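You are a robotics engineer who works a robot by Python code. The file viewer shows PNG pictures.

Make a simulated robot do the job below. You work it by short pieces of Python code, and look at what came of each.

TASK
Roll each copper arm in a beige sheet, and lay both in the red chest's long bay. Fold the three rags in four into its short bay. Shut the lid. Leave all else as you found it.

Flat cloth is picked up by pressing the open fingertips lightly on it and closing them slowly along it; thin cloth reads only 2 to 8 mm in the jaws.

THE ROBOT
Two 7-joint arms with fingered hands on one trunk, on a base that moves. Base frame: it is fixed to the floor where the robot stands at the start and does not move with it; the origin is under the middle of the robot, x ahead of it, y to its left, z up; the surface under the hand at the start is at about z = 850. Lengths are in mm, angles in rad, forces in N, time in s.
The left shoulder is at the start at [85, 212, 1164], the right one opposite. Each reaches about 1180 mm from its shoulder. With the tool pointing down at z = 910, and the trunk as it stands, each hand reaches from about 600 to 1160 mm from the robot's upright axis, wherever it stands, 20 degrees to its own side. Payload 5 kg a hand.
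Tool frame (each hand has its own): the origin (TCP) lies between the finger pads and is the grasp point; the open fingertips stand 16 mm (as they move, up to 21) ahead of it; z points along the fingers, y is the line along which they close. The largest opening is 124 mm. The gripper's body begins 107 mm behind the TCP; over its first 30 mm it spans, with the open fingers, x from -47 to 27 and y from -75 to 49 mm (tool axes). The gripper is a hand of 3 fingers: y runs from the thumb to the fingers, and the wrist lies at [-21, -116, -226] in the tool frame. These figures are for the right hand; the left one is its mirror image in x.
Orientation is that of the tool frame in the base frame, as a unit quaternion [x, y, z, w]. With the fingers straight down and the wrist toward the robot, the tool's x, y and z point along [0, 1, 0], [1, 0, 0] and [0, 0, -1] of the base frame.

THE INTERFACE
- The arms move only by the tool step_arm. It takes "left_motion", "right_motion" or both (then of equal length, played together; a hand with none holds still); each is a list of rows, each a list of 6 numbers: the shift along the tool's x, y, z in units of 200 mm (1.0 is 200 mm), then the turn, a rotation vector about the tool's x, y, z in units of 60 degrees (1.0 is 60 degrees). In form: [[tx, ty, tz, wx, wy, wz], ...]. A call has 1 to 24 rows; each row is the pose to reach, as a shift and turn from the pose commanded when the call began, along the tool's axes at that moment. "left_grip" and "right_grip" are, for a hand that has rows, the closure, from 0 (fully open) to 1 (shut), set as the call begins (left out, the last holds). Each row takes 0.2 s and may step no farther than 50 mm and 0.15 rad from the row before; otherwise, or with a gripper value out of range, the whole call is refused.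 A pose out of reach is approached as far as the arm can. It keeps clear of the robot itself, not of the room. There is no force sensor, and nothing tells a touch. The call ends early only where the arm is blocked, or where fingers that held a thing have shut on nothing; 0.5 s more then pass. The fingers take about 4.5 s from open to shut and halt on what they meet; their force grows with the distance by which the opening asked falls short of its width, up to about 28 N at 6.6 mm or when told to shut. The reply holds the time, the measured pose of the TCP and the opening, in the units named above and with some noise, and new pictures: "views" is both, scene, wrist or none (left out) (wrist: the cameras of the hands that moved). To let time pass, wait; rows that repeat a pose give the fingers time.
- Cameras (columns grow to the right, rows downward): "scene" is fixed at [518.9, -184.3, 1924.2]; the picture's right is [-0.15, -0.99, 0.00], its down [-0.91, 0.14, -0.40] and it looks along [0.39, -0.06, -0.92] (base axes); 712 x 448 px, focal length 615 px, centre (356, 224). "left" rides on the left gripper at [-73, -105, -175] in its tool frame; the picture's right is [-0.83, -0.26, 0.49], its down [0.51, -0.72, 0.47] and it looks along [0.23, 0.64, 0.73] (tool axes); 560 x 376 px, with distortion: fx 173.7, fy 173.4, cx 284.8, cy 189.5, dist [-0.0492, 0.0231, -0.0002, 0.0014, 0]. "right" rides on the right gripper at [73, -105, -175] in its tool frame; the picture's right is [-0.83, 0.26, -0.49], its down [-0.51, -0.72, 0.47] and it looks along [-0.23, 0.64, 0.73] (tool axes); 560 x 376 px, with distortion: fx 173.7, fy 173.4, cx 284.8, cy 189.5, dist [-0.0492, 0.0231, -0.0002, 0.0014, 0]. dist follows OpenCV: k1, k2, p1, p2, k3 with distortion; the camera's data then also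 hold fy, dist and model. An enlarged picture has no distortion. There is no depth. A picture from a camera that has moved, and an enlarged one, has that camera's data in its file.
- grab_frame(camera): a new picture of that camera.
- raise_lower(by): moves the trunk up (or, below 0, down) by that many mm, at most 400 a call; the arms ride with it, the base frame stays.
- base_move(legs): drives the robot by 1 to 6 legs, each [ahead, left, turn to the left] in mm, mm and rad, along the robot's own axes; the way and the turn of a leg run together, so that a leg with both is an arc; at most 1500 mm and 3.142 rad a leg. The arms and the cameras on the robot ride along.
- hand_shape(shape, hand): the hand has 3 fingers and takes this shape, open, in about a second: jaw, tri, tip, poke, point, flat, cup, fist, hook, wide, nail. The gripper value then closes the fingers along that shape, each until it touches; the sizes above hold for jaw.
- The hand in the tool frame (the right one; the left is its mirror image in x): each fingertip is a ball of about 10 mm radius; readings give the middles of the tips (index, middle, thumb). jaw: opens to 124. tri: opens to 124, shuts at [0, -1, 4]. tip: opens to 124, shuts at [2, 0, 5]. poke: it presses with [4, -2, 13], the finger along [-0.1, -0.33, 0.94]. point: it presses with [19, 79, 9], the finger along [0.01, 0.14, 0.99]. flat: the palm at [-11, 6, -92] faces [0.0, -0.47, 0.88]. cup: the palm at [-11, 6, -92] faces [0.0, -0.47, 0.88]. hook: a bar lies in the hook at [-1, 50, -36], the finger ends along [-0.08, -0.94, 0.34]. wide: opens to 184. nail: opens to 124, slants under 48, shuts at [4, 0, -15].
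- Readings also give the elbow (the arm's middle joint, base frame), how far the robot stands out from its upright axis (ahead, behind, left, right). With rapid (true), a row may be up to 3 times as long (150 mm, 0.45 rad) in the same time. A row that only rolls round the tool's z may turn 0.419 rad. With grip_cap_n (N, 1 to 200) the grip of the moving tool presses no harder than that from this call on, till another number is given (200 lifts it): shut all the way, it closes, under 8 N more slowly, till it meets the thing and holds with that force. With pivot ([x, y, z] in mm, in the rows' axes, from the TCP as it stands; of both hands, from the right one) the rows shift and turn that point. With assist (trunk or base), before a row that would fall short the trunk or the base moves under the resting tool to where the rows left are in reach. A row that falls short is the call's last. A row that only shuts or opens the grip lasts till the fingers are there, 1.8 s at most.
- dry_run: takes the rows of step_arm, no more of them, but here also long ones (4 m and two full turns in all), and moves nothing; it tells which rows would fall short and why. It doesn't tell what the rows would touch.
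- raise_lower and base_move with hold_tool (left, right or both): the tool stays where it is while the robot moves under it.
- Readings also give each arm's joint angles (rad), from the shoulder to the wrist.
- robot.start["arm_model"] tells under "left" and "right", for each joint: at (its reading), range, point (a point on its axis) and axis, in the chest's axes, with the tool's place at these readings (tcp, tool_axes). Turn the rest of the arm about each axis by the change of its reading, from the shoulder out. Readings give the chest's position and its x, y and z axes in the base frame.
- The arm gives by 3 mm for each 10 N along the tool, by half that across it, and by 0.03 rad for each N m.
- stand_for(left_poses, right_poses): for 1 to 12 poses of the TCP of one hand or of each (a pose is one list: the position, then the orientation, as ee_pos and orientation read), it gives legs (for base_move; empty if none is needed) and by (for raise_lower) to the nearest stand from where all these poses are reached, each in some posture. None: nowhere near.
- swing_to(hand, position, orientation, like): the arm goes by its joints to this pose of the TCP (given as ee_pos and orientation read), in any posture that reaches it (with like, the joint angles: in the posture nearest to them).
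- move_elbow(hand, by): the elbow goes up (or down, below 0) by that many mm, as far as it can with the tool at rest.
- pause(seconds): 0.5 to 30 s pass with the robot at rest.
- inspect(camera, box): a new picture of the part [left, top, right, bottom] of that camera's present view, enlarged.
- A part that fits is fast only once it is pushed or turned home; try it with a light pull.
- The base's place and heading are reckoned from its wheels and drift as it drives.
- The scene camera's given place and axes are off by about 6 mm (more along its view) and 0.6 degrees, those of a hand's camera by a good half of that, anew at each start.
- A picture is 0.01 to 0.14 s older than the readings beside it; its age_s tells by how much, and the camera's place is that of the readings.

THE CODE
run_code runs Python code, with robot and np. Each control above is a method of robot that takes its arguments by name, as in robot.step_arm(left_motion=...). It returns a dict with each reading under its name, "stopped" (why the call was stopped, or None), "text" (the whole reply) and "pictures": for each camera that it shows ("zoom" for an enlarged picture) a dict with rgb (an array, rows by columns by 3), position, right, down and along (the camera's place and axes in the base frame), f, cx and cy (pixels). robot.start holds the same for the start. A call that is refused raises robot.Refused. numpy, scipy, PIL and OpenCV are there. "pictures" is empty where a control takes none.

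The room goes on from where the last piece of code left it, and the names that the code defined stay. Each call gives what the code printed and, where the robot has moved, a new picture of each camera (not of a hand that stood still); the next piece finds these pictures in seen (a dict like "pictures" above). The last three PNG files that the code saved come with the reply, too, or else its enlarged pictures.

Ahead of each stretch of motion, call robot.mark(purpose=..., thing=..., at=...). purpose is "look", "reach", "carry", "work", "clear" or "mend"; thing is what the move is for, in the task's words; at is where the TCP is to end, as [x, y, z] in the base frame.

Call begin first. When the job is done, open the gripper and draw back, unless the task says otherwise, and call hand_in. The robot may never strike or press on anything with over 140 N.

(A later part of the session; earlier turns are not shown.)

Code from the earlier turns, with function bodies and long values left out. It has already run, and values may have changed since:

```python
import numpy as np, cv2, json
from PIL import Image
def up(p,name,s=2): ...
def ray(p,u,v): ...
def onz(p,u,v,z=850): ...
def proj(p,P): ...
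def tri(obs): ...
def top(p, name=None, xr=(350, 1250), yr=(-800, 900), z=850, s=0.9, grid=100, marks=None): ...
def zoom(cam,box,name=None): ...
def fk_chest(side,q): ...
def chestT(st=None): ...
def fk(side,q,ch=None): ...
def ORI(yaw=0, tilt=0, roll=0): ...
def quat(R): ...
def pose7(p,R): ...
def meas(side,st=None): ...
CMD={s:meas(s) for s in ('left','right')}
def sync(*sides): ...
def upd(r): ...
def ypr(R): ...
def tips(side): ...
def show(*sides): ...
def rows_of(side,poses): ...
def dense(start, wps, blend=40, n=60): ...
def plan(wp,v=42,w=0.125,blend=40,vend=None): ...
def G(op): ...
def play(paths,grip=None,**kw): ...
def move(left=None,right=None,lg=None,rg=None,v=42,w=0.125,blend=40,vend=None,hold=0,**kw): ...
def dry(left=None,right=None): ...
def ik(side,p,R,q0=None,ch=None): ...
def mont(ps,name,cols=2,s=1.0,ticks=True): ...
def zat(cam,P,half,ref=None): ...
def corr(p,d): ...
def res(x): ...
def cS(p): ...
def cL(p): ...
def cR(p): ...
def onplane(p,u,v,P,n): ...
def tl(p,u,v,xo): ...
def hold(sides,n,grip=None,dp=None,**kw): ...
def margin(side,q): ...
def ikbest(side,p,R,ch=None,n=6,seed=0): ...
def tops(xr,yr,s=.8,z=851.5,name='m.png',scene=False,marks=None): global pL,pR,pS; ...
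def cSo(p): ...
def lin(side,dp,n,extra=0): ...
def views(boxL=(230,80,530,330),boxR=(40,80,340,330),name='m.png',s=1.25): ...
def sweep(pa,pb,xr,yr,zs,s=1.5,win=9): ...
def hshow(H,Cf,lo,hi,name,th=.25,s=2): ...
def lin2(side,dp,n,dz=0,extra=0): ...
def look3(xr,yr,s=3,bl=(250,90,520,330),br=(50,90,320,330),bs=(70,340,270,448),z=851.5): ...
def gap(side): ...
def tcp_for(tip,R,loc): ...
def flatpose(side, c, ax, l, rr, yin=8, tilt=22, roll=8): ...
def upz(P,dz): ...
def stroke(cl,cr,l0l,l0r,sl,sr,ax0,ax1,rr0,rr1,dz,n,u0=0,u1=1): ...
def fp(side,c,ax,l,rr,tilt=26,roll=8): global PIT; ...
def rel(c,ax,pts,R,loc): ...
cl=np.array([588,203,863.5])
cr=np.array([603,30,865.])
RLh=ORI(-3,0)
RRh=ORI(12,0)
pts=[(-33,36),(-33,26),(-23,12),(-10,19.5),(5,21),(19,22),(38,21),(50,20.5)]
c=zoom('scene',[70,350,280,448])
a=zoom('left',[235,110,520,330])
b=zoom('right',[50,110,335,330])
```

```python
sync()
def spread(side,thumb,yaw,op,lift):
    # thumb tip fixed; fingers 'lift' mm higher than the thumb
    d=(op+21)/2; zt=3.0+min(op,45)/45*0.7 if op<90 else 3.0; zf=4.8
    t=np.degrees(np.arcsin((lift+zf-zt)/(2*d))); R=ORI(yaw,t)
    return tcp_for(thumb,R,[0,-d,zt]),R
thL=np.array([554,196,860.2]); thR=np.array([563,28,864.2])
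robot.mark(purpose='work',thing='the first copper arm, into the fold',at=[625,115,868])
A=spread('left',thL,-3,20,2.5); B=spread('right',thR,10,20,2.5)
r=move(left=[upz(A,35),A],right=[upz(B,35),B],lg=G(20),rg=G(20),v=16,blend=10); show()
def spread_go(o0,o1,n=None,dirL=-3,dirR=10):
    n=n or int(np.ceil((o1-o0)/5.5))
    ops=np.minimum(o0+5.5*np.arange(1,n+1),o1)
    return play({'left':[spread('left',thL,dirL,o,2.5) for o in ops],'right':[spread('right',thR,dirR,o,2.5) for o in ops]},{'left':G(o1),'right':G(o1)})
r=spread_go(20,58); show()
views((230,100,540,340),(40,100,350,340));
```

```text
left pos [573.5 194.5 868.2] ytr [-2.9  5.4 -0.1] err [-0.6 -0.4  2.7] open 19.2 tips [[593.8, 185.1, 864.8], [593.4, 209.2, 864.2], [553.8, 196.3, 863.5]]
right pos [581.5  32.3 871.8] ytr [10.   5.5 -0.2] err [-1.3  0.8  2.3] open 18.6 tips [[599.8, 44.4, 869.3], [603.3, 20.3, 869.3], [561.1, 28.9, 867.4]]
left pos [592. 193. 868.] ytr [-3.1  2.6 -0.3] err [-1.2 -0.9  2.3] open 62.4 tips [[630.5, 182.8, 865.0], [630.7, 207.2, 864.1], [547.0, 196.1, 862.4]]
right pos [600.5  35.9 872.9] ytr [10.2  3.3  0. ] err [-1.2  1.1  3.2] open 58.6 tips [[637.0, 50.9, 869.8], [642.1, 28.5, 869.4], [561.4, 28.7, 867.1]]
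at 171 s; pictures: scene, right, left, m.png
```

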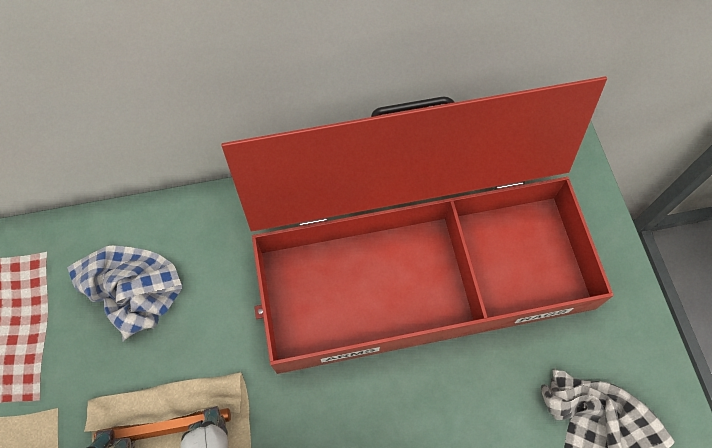

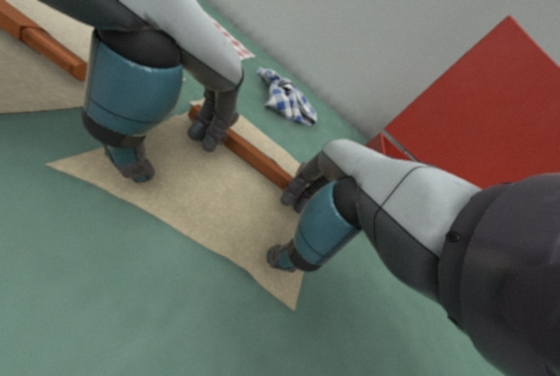

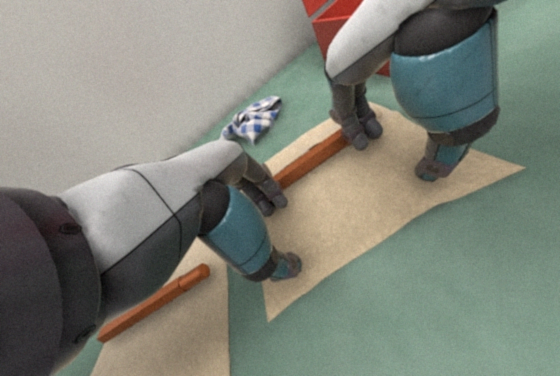

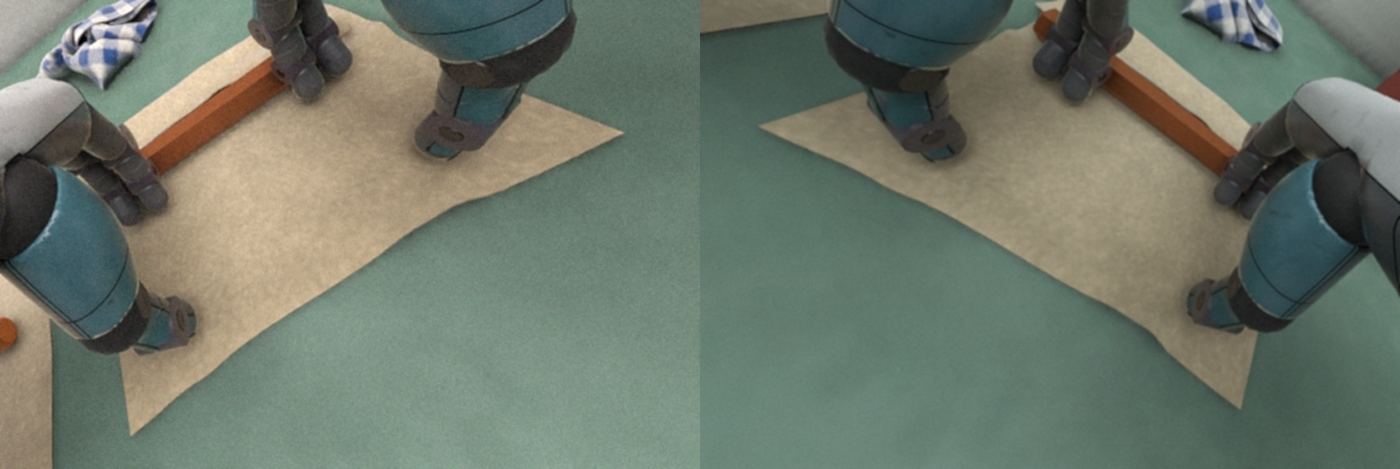

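```python
c=zoom('scene',[70,350,270,448]); a=zoom('left',[250,100,400,210]);b=zoom('right',[165,85,315,200]); d=zoom('right',[175,90,225,130]); e=zoom('left',[335,90,395,130]); mont([a,b,d,e],'m2.png')
top(cSo(c),'m.png',xr=(620,780),yr=(-40,280),s=4,z=865,grid=20);
```

```text
at 171 s; pictures: m2.png, m.png
```

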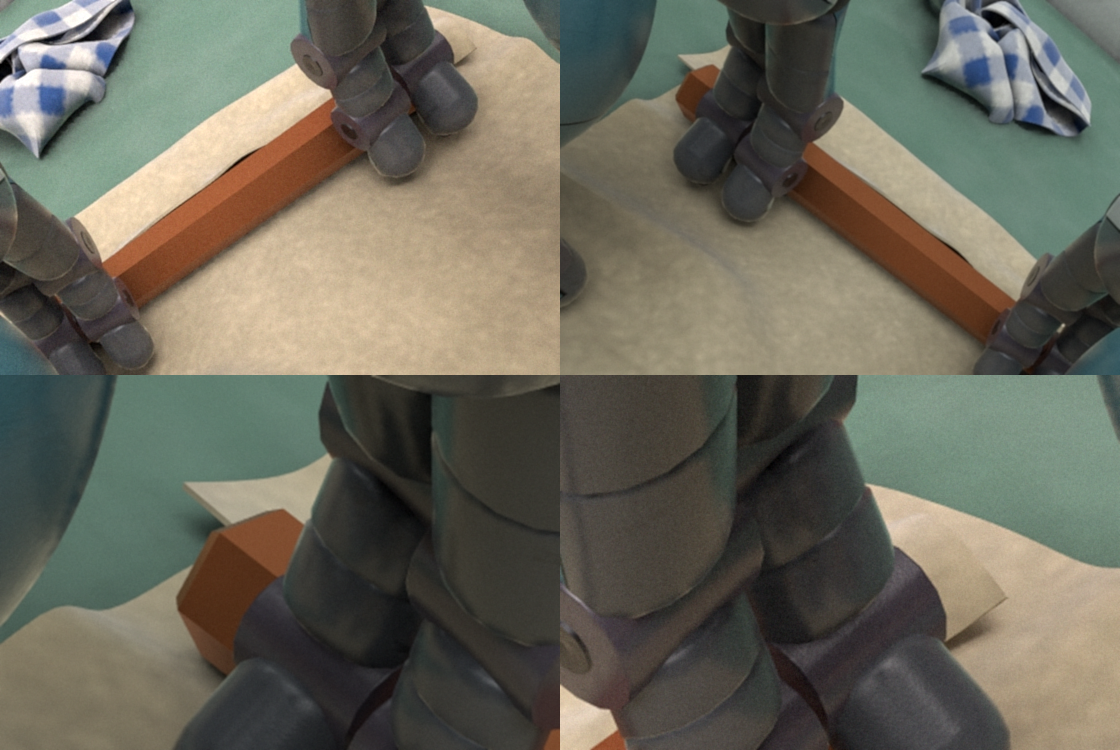

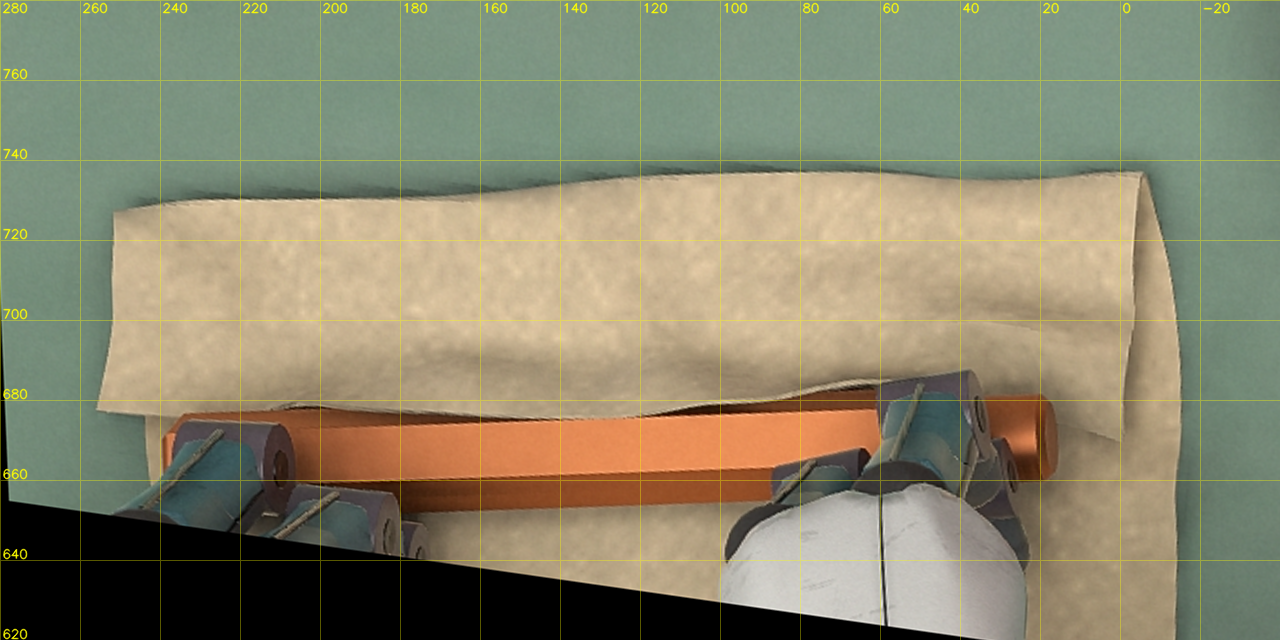

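```python
import inspect as _i
show()
print(tips('left'),tips('right'))
```

```text
left pos [592. 193. 868.] ytr [-3.1  2.6 -0.3] err [-1.2 -0.9  2.3] open 62.4 tips [[630.5, 182.8, 865.0], [630.7, 207.2, 864.1], [547.0, 196.1, 862.4]]
right pos [600.5  35.9 872.9] ytr [10.2  3.3  0. ] err [-1.2  1.1  3.2] open 58.6 tips [[637.0, 50.9, 869.8], [642.1, 28.5, 869.4], [561.4, 28.7, 867.1]]
[[630.485 182.801 865.001]
 [630.732 207.219 864.143]
 [547.007 196.101 862.446]] [[636.953  50.913 869.79 ]
 [642.14   28.478 869.439]
 [561.43   28.65  867.133]]
at 171 s; pictures: none, as the robot has not moved
```

```python
pl=robot.grab_frame(camera='left')['pictures']['left']
pr=robot.grab_frame(camera='right')['pictures']['right']
ps=robot.grab_frame(camera='scene')['pictures']['scene']
from PIL import Image
Image.fromarray(ps['rgb']).resize((1424,896)).save('sc.png')
im=np.concatenate([pl['rgb'],pr['rgb']],1)
Image.fromarray(im).resize((im.shape[1]*3//2,im.shape[0]*3//2)).save('hands.png')
views()
```

```text
at 171 s; pictures: sc.png, hands.png, m.png
```

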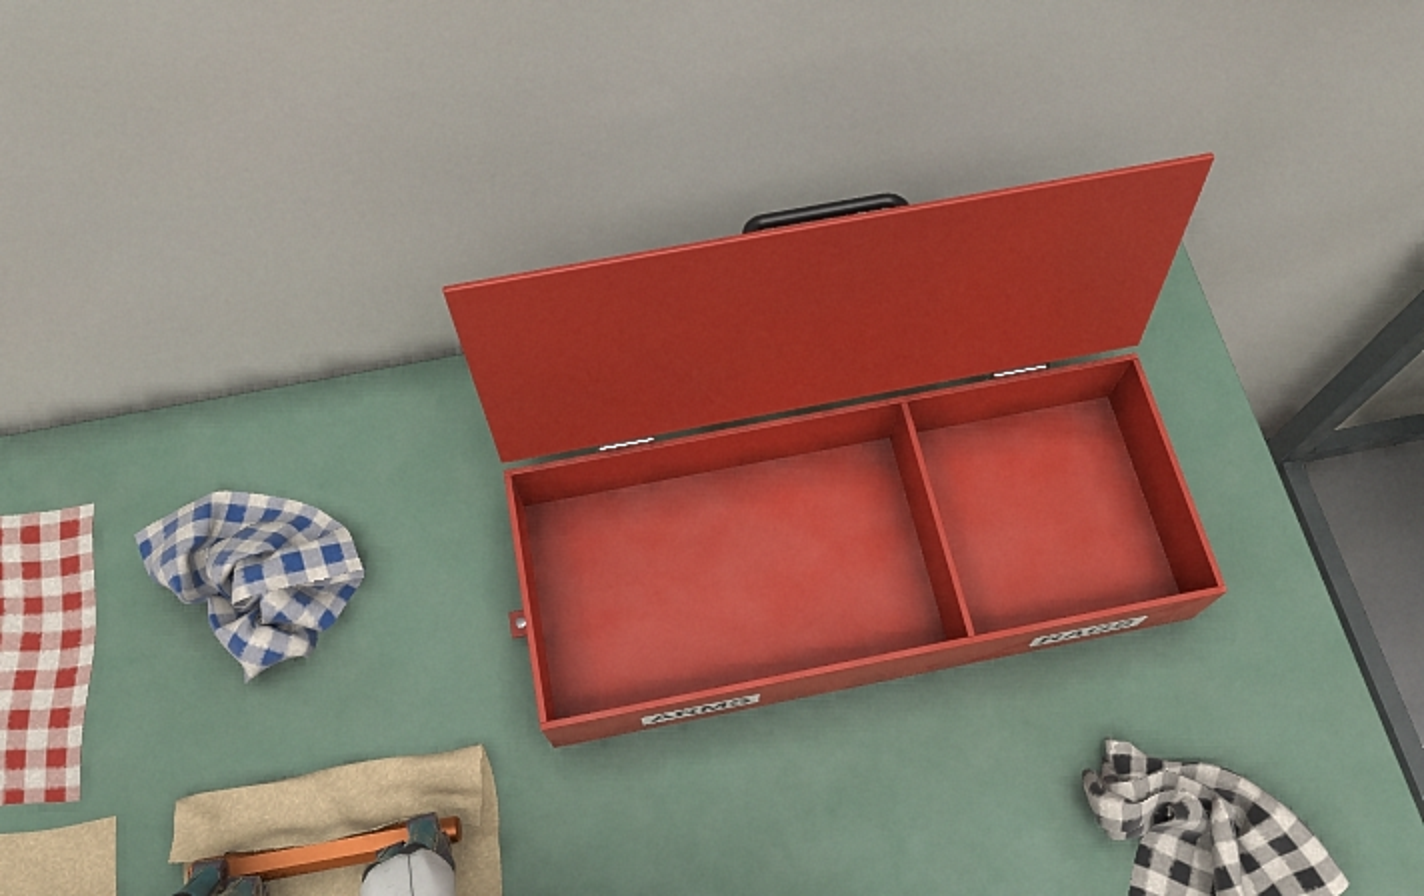

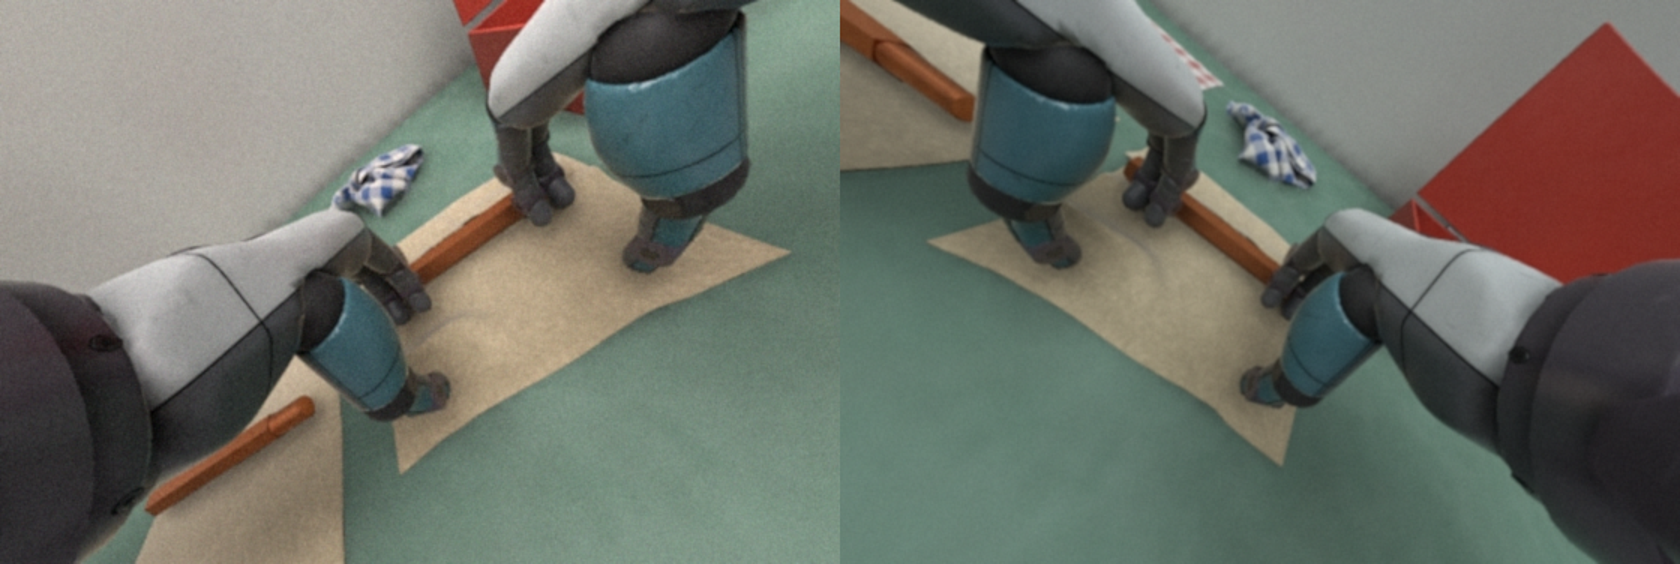

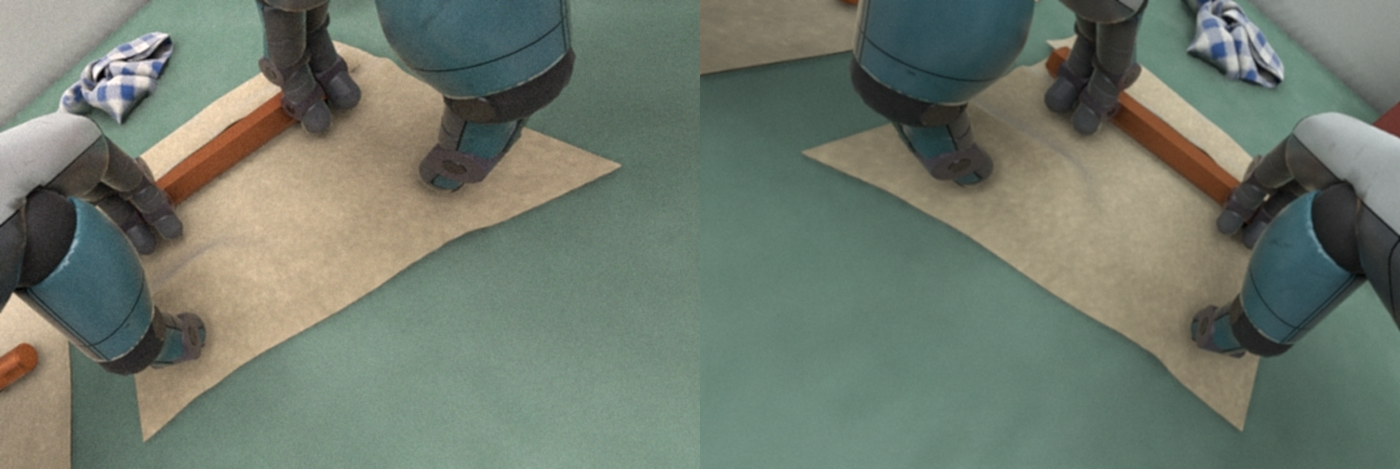

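```python
z=zoom('scene',(70,350,270,448))
Image.fromarray(z['rgb']).resize((z['rgb'].shape[1]*2,z['rgb'].shape[0]*2)).save('z.png')
print(z['rgb'].shape)
top(cSo(z),'t.png',xr=(620,800),yr=(-60,300),z=862,s=3.5,grid=20)
```

```text
(448, 712, 3)
at 171 s; pictures: z.png, t.png
```

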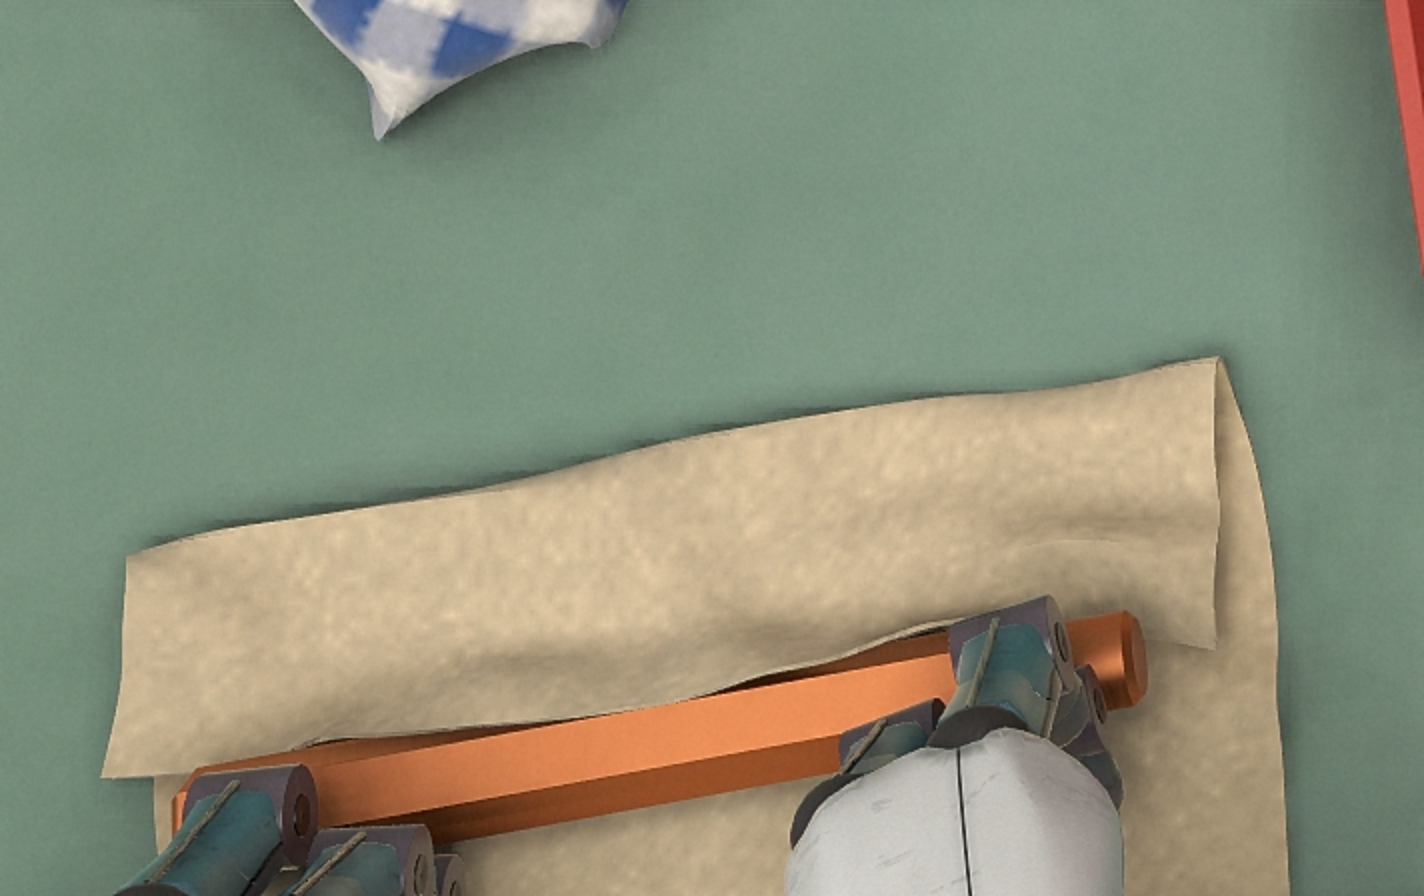

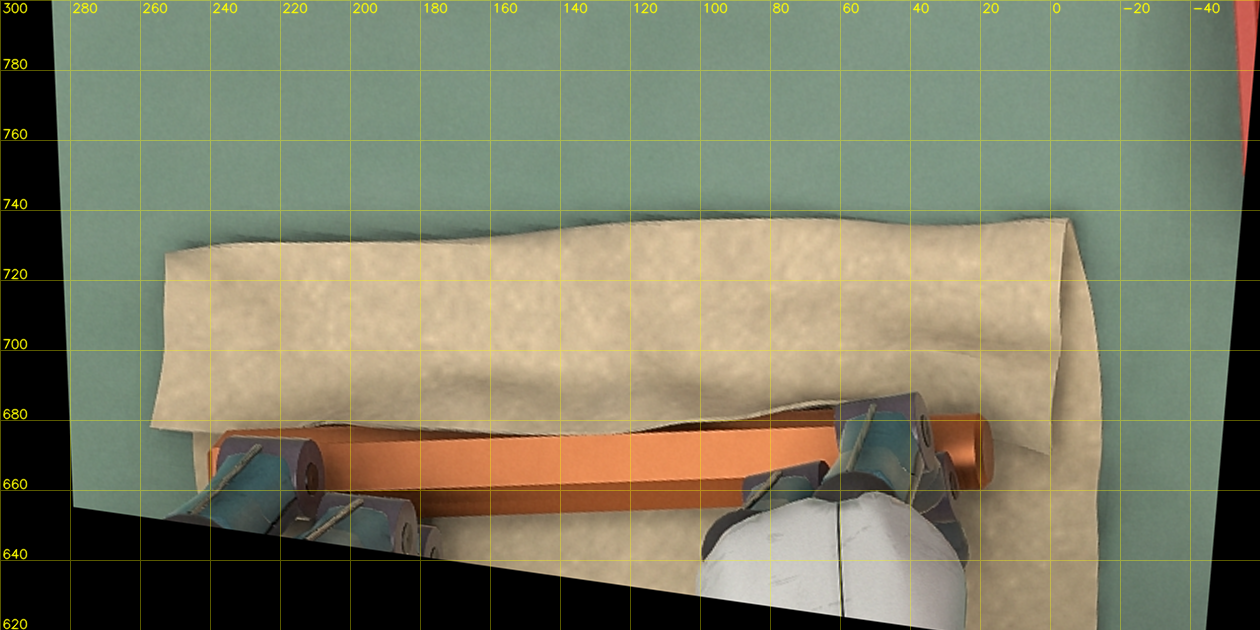

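```python
zl=zoom('left',(265,105,385,195)); zr=zoom('right',(180,95,300,195))
zl=cL(zl); zr=cR(zr); zs=cSo(z)
print(zl['position'],zr['position'],zs['position'])
import cv2
def draw(p,pts,cols,s=2):
    im=cv2.resize(p['rgb'],None,fx=s,fy=s,interpolation=cv2.INTER_CUBIC).copy()
    for P,c in zip(pts,cols):
        u,v=proj(p,np.array(P,float))[:2]
        cv2.circle(im,(int(u*s),int(v*s)),3,c,-1)
    return im
E=[(679,205),(678,180),(676,150),(677,120),(679,100),(682,80),(685,62)]
pts=[];cols=[]
for zz,c in [(860,(255,0,0)),(868,(0,255,0)),(876,(0,0,255))]:
    for x,y in E:
        u,v=proj(zs,np.array([x,y,862.]))[:2]
        pts.append(onz(zs,u,v,zz)); cols.append(c)
Image.fromarray(draw(zl,pts,cols)).save('a.png');Image.fromarray(draw(zr,pts,cols)).save('b.png')
```

```text
[ 474.756  124.419 1035.945] [ 471.53    87.692 1041.149] [ 522.516 -176.399 1925.146]
at 171 s; pictures: a.png, b.png
```

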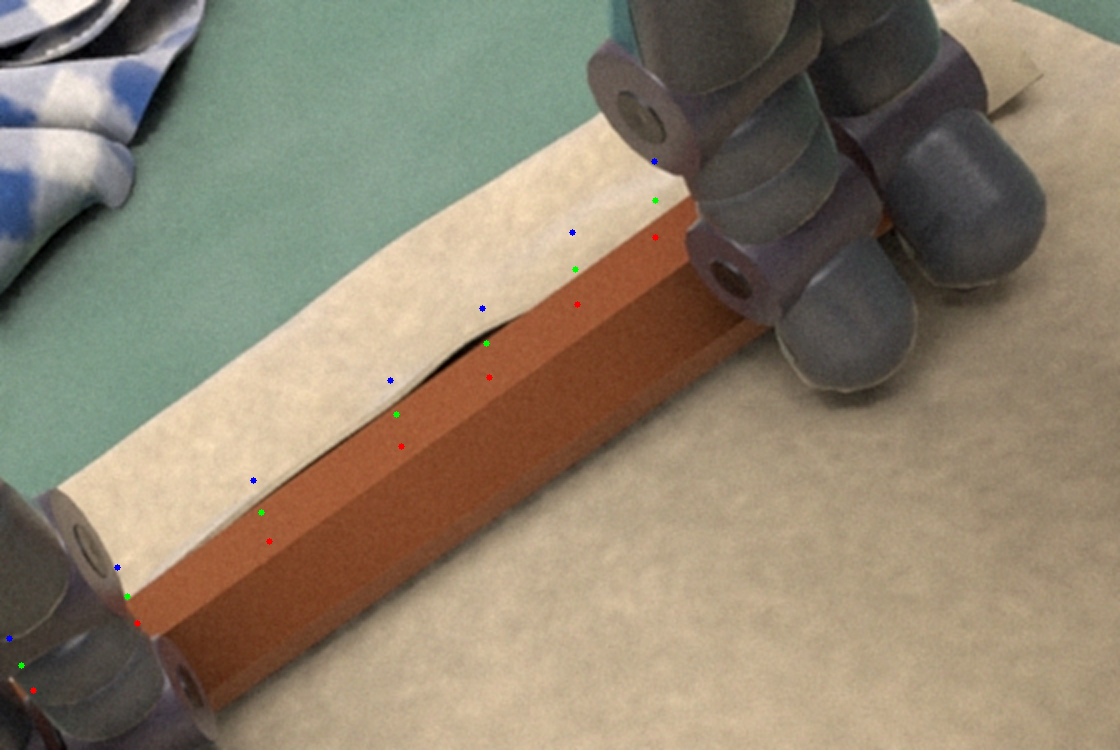

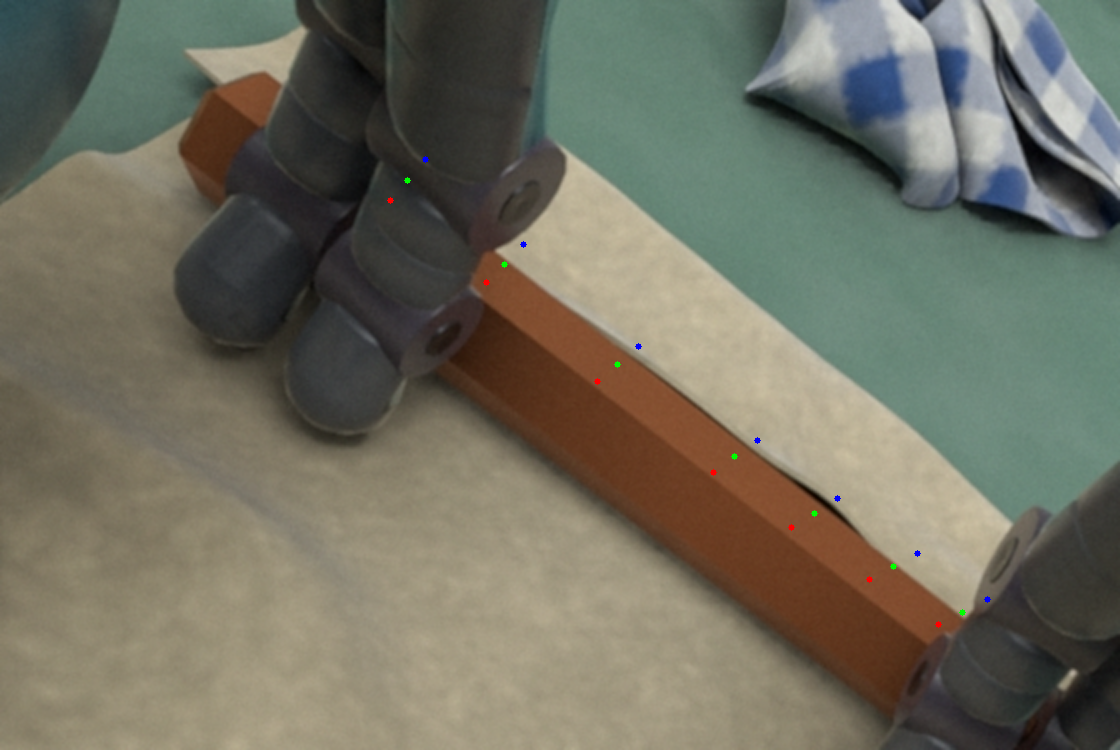

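```python
def floc(side,op):
    return np.array([3.5 if side=='left' else -3.5, op/2+10, 4.0])
def ft(side,xyz,yaw,tilt=0,op=100,roll=0):
    R=ORI(yaw,tilt,roll)
    M=R.as_matrix() if hasattr(R,'as_matrix') else R
    return (np.array(xyz,float)-M@floc(side,op),R)
YL,YR=-5.5,10
pL0,RL0=CMD['left']; pR0,RR0=CMD['right']
print(pL0,pR0)
L=[(pL0+np.array([-6,0,22]),RL0),ft('left',(660,197,905),YL),ft('left',(709,198,900),YL),ft('left',(709,198,868),YL)]
Rr=[(pR0+np.array([-6,0,22]),RR0),ft('right',(665,56,908),YR),ft('right',(714,58,903),YR),ft('right',(714,58,872),YR)]
print(L[-1][0],Rr[-1][0])
print(dry(L,Rr))
```

```text
[593.237 193.944 865.696] [601.693  34.823 869.696]
[648.941 200.267 872.   ] [654.304  51.028 876.   ]
every row is in reach
left fingertips at the last pose, as now bent (base frame): [[688.0, 188.0, 867.0], [689.0, 211.0, 867.0], [613.0, 203.0, 869.0]]
right fingertips at the last pose, as now bent (base frame): [[690.0, 66.0, 872.0], [694.0, 43.0, 872.0], [614.0, 45.0, 873.0]]
{'stopped': None, 'text': 'every row is in reach\nleft fingertips at the last pose, as now bent (base frame): [[688.0, 188.0, 867.0], [689.0, 211.0, 867.0], [613.0, 203.0, 869.0]]\nright fingertips at the last pose, as now bent (base frame): [[690.0, 66.0, 872.0], [694.0, 43.0, 872.0], [614.0, 45.0, 873.0]]', 'every row is in reach': '', 'left fingertips at the last pose, as now bent (base frame)': [[688.0, 188.0, 867.0], [689.0, 211.0, 867.0], [613.0, 203.0, 869.0]], 'right fingertips at the last pose, as now bent (base frame)': [[690.0, 66.0, 872.0], [694.0, 43.0, 872.0], [614.0, 45.0, 873.0]], 'pictures': {}}
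at 171 s; pictures: scene, left
```

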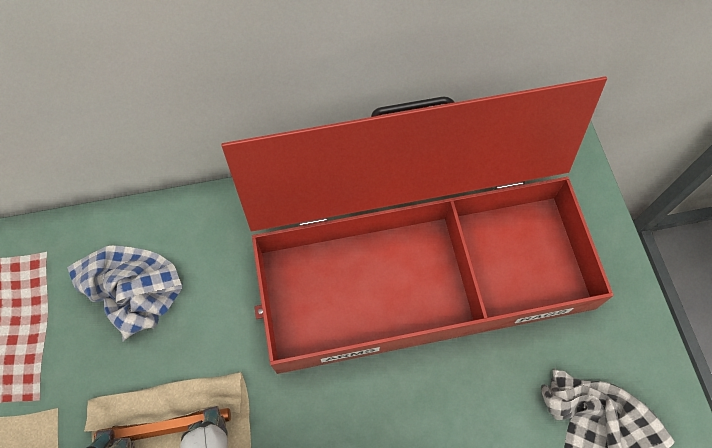

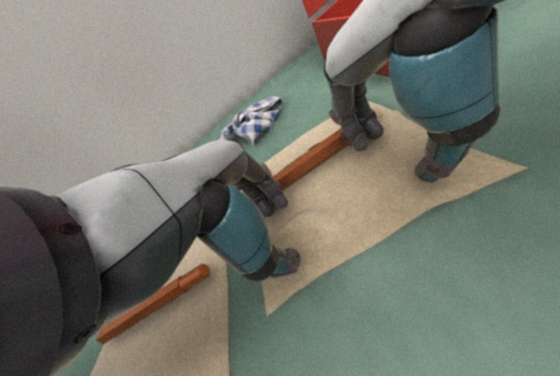

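```python
T=-3
L=[(pL0+np.array([-6,0,22]),RL0),ft('left',(655,197,905),YL,T),ft('left',(709,198,900),YL,T),ft('left',(709,198,867),YL,T)]
Rr=[(pR0+np.array([-6,0,22]),RR0),ft('right',(660,56,908),YR,T),ft('right',(714,58,903),YR,T),ft('right',(714,58,871),YR,T)]
robot.mark(purpose='reach',thing='beige sheet flap',at=list(L[-1][0]))
r=move(L,Rr,lg=G(100),rg=G(100),v=18,blend=15,vend=8)
show()
views()
```

```text
left pos [650.1 199.5 875. ] ytr [-5.8 -2.7 -0.3] err [ 0.9 -0.7  0.9] open 102.6 tips [[708.5, 185.0, 867.2], [710.3, 210.0, 867.8], [589.2, 206.4, 873.8]]
right pos [655.1  51.4 878.6] ytr [10.4 -3.1  0.1] err [0.5 0.3 0.5] open 102.1 tips [[710.8, 69.8, 870.7], [716.8, 46.3, 870.0], [594.7, 39.2, 878.4]]
at 173 s; pictures: scene, right, left, m.png
```

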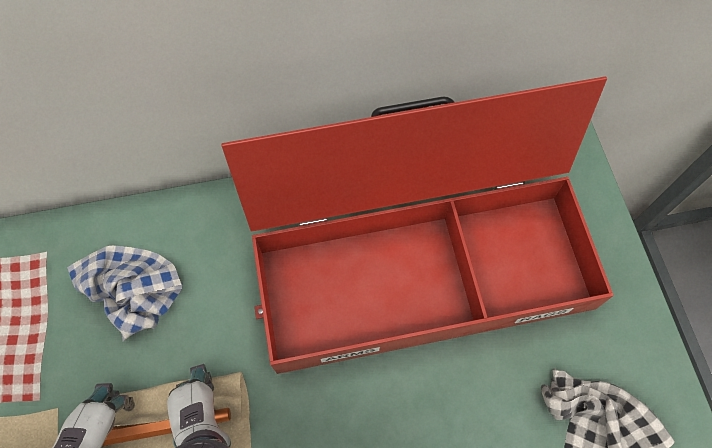

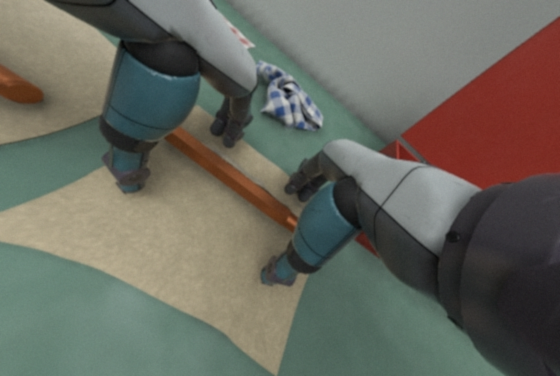

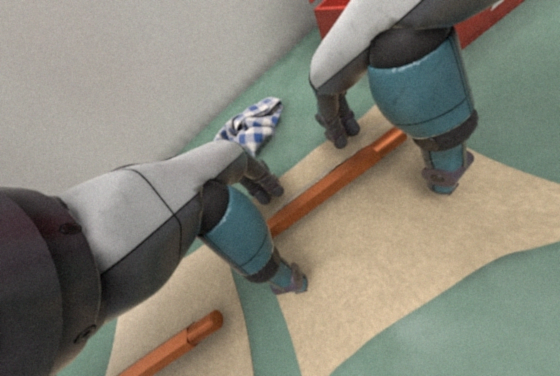

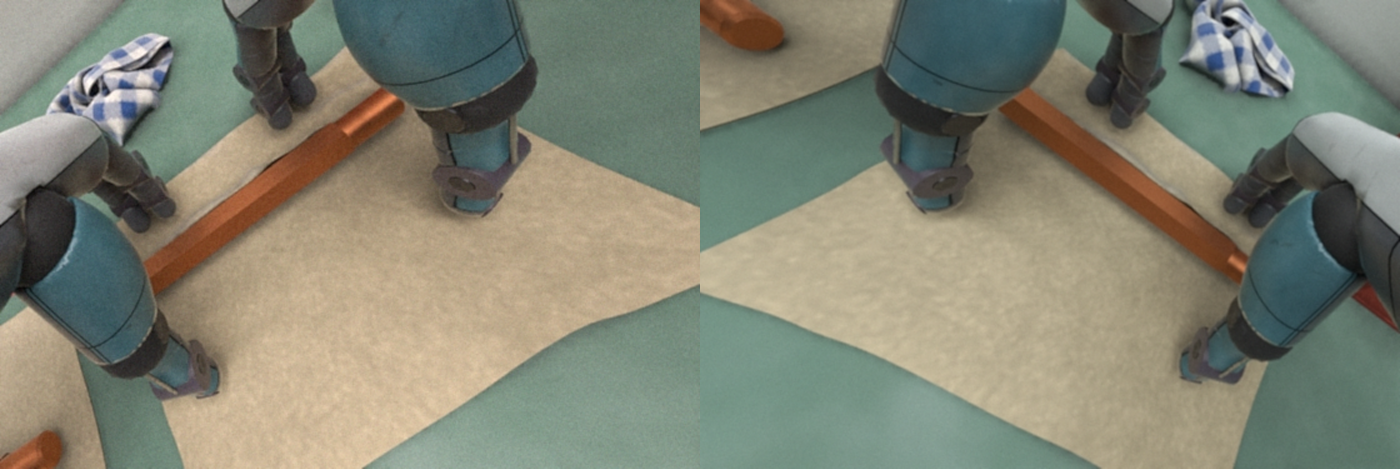

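```python
def v3(bl=(255,100,415,235),br=(160,100,320,235),bs=(70,350,270,448),s=1.3):
    a=zoom('left',bl); b=zoom('right',br)
    ia=cv2.resize(a['rgb'],None,fx=s,fy=s,interpolation=cv2.INTER_CUBIC); ib=cv2.resize(b['rgb'],None,fx=s,fy=s,interpolation=cv2.INTER_CUBIC)
    Image.fromarray(np.concatenate([ia,ib],1)).save('h.png')
    if bs:
        c=zoom('scene',bs); Image.fromarray(cv2.resize(c['rgb'],None,fx=1.6,fy=1.6,interpolation=cv2.INTER_CUBIC)).save('s.png')
        return cL(a),cR(b),cSo(c)
    return cL(a),cR(b)
V=v3()
```

```text
at 173 s; pictures: h.png, s.png
```

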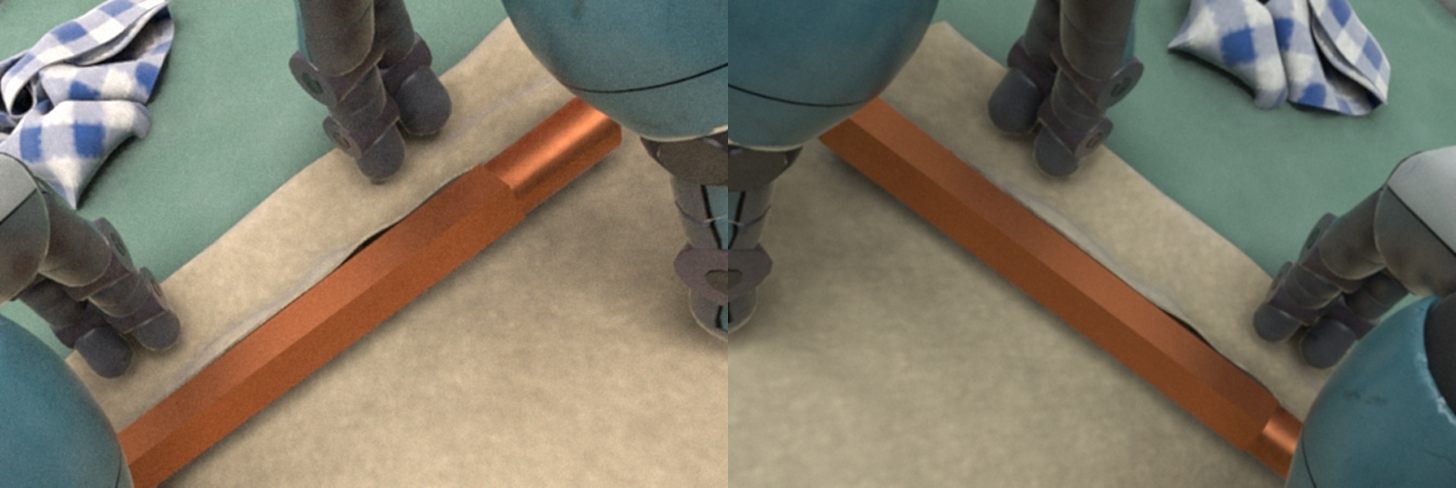

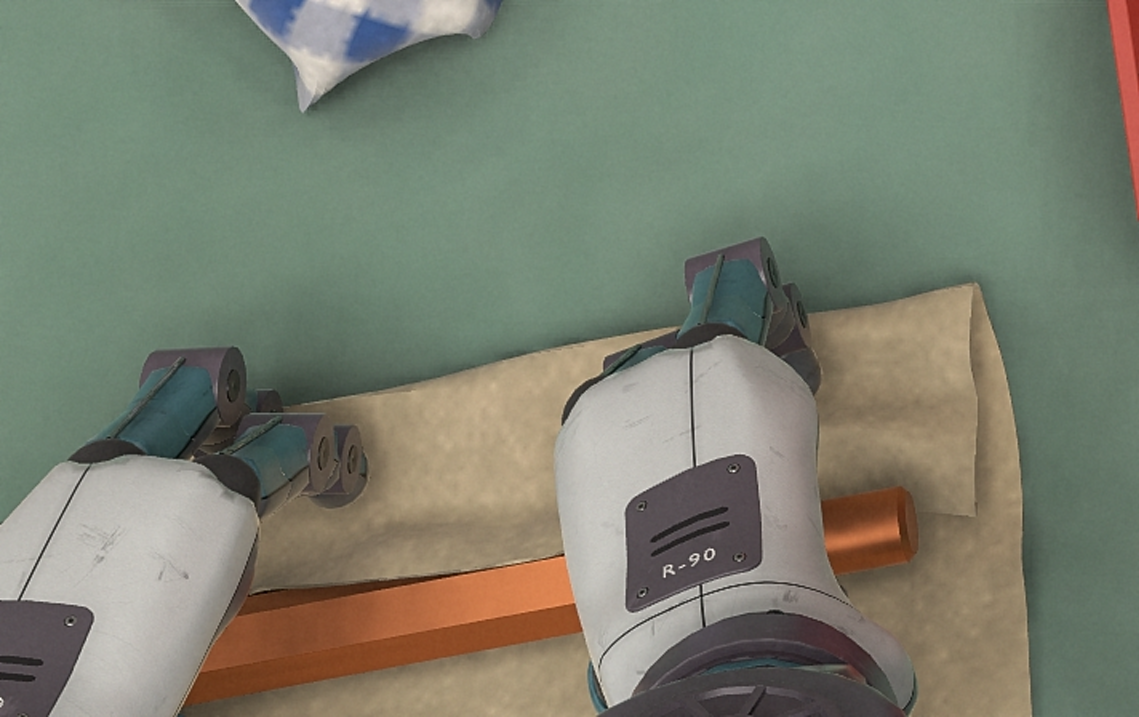

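```python
L=[ft('left',(706,198,864.5),YL,T),ft('left',(690,197.5,864.5),YL,T)]
Rr=[ft('right',(711,58,869),YR,T),ft('right',(694,57.5,869),YR,T)]
robot.mark(purpose='work',thing='beige sheet flap over copper arm',at=list(L[-1][0]))
r=move(L,Rr,v=5,blend=2)
show()
V=v3()
```

```text
left pos [631.1 199.4 871.7] ytr [-5.7 -2.7 -0.3] err [ 0.9 -0.3  0.1] open 102.6 tips [[689.6, 185.1, 863.9], [691.3, 210.1, 864.5], [570.1, 206.1, 870.5]]
right pos [634.6  51.2 876.8] ytr [10.2 -2.9  0.1] err [0.  0.6 0.7] open 102.3 tips [[691.9, 70.4, 868.0], [696.3, 45.9, 868.4], [574.2, 39.2, 876.4]]
at 175 s; pictures: scene, right, left, h.png, s.png
```

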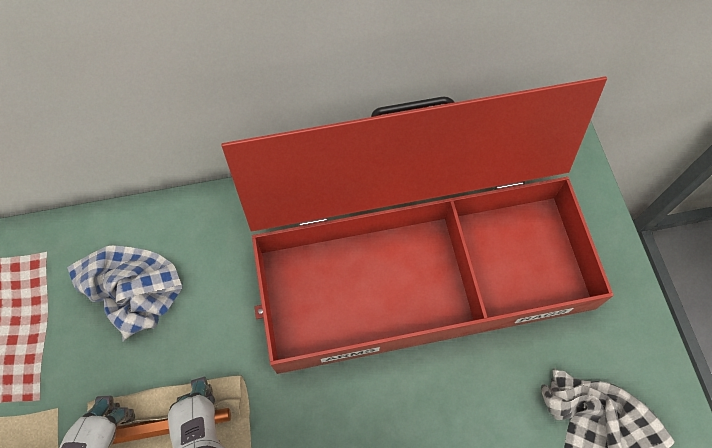

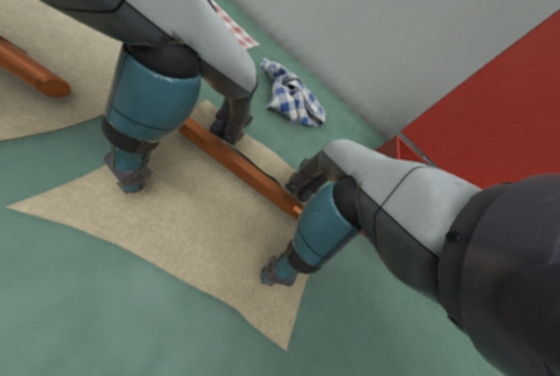

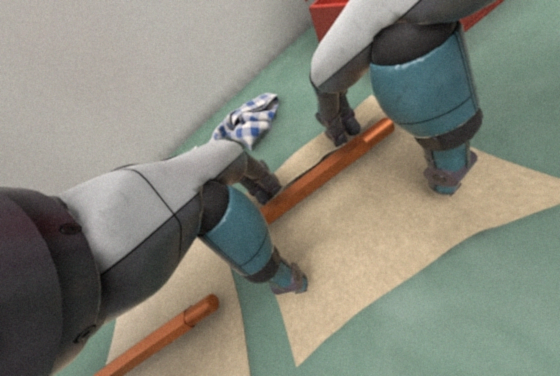

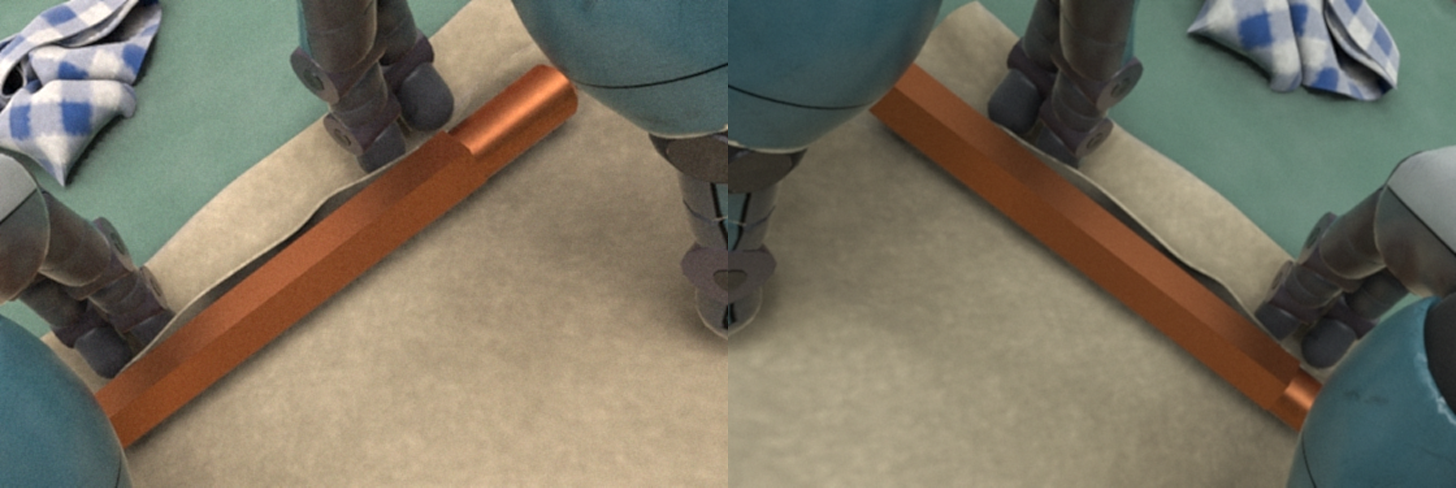

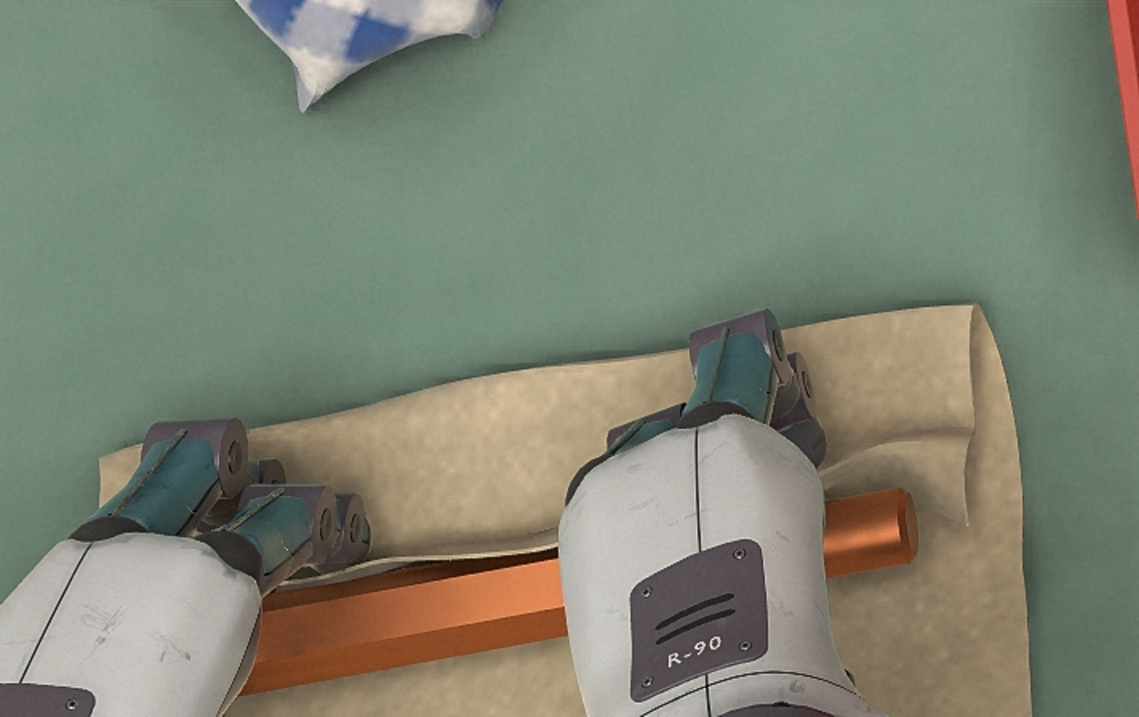

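```python
def arc(th0,th1,n,D=23,r0=12.7,k=0.59):
    out=[]
    for th in np.linspace(th0,th1,n):
        ph=np.radians((th-th0)/k); t=np.radians(th)
        out.append((-r0*ph-D*np.sin(t),D*np.cos(t)))
    return out
cl=np.array([664,197.5,863.5]); cr=np.array([669,57.5,866.])
ax=np.radians(2.2); fw=np.array([np.cos(ax),np.sin(ax),0])
A=arc(-88,-30,7)
print(np.round(A,1))
L=[ft('left',cl+fw*x+np.array([0,0,z_]),YL,T) for x,z_ in A[1:]]
Rr=[ft('right',cr+fw*(x+1.5)+np.array([0,0,z_+0.5]),YR,T) for x,z_ in A[1:]]
robot.mark(purpose='work',thing='roll copper arm in beige sheet',at=list(L[-1][0]))
r=move(L,Rr,v=5,blend=2)
show()
V=v3()
```

```text
[[ 23.    0.8]
 [ 18.9   4.7]
 [ 14.2   8.4]
 [  8.8  11.8]
 [  2.9  15. ]
 [ -3.5  17.7]
 [-10.3  19.9]]
left pos [594.4 198.4 890.5] ytr [-5.7 -2.7 -0.3] err [ 0.5 -0.9 -0.1] open 101.0 tips [[651.9, 184.9, 881.7], [654.6, 209.1, 883.3], [533.4, 205.1, 889.3]]
right pos [601.2  50.5 893.6] ytr [10.2 -2.8  0.1] err [0.4 0.3 0. ] open 102.1 tips [[657.0, 68.9, 885.4], [661.9, 45.6, 885.7], [540.8, 38.5, 893.1]]
at 177 s; pictures: scene, right, left, h.png, s.png
```

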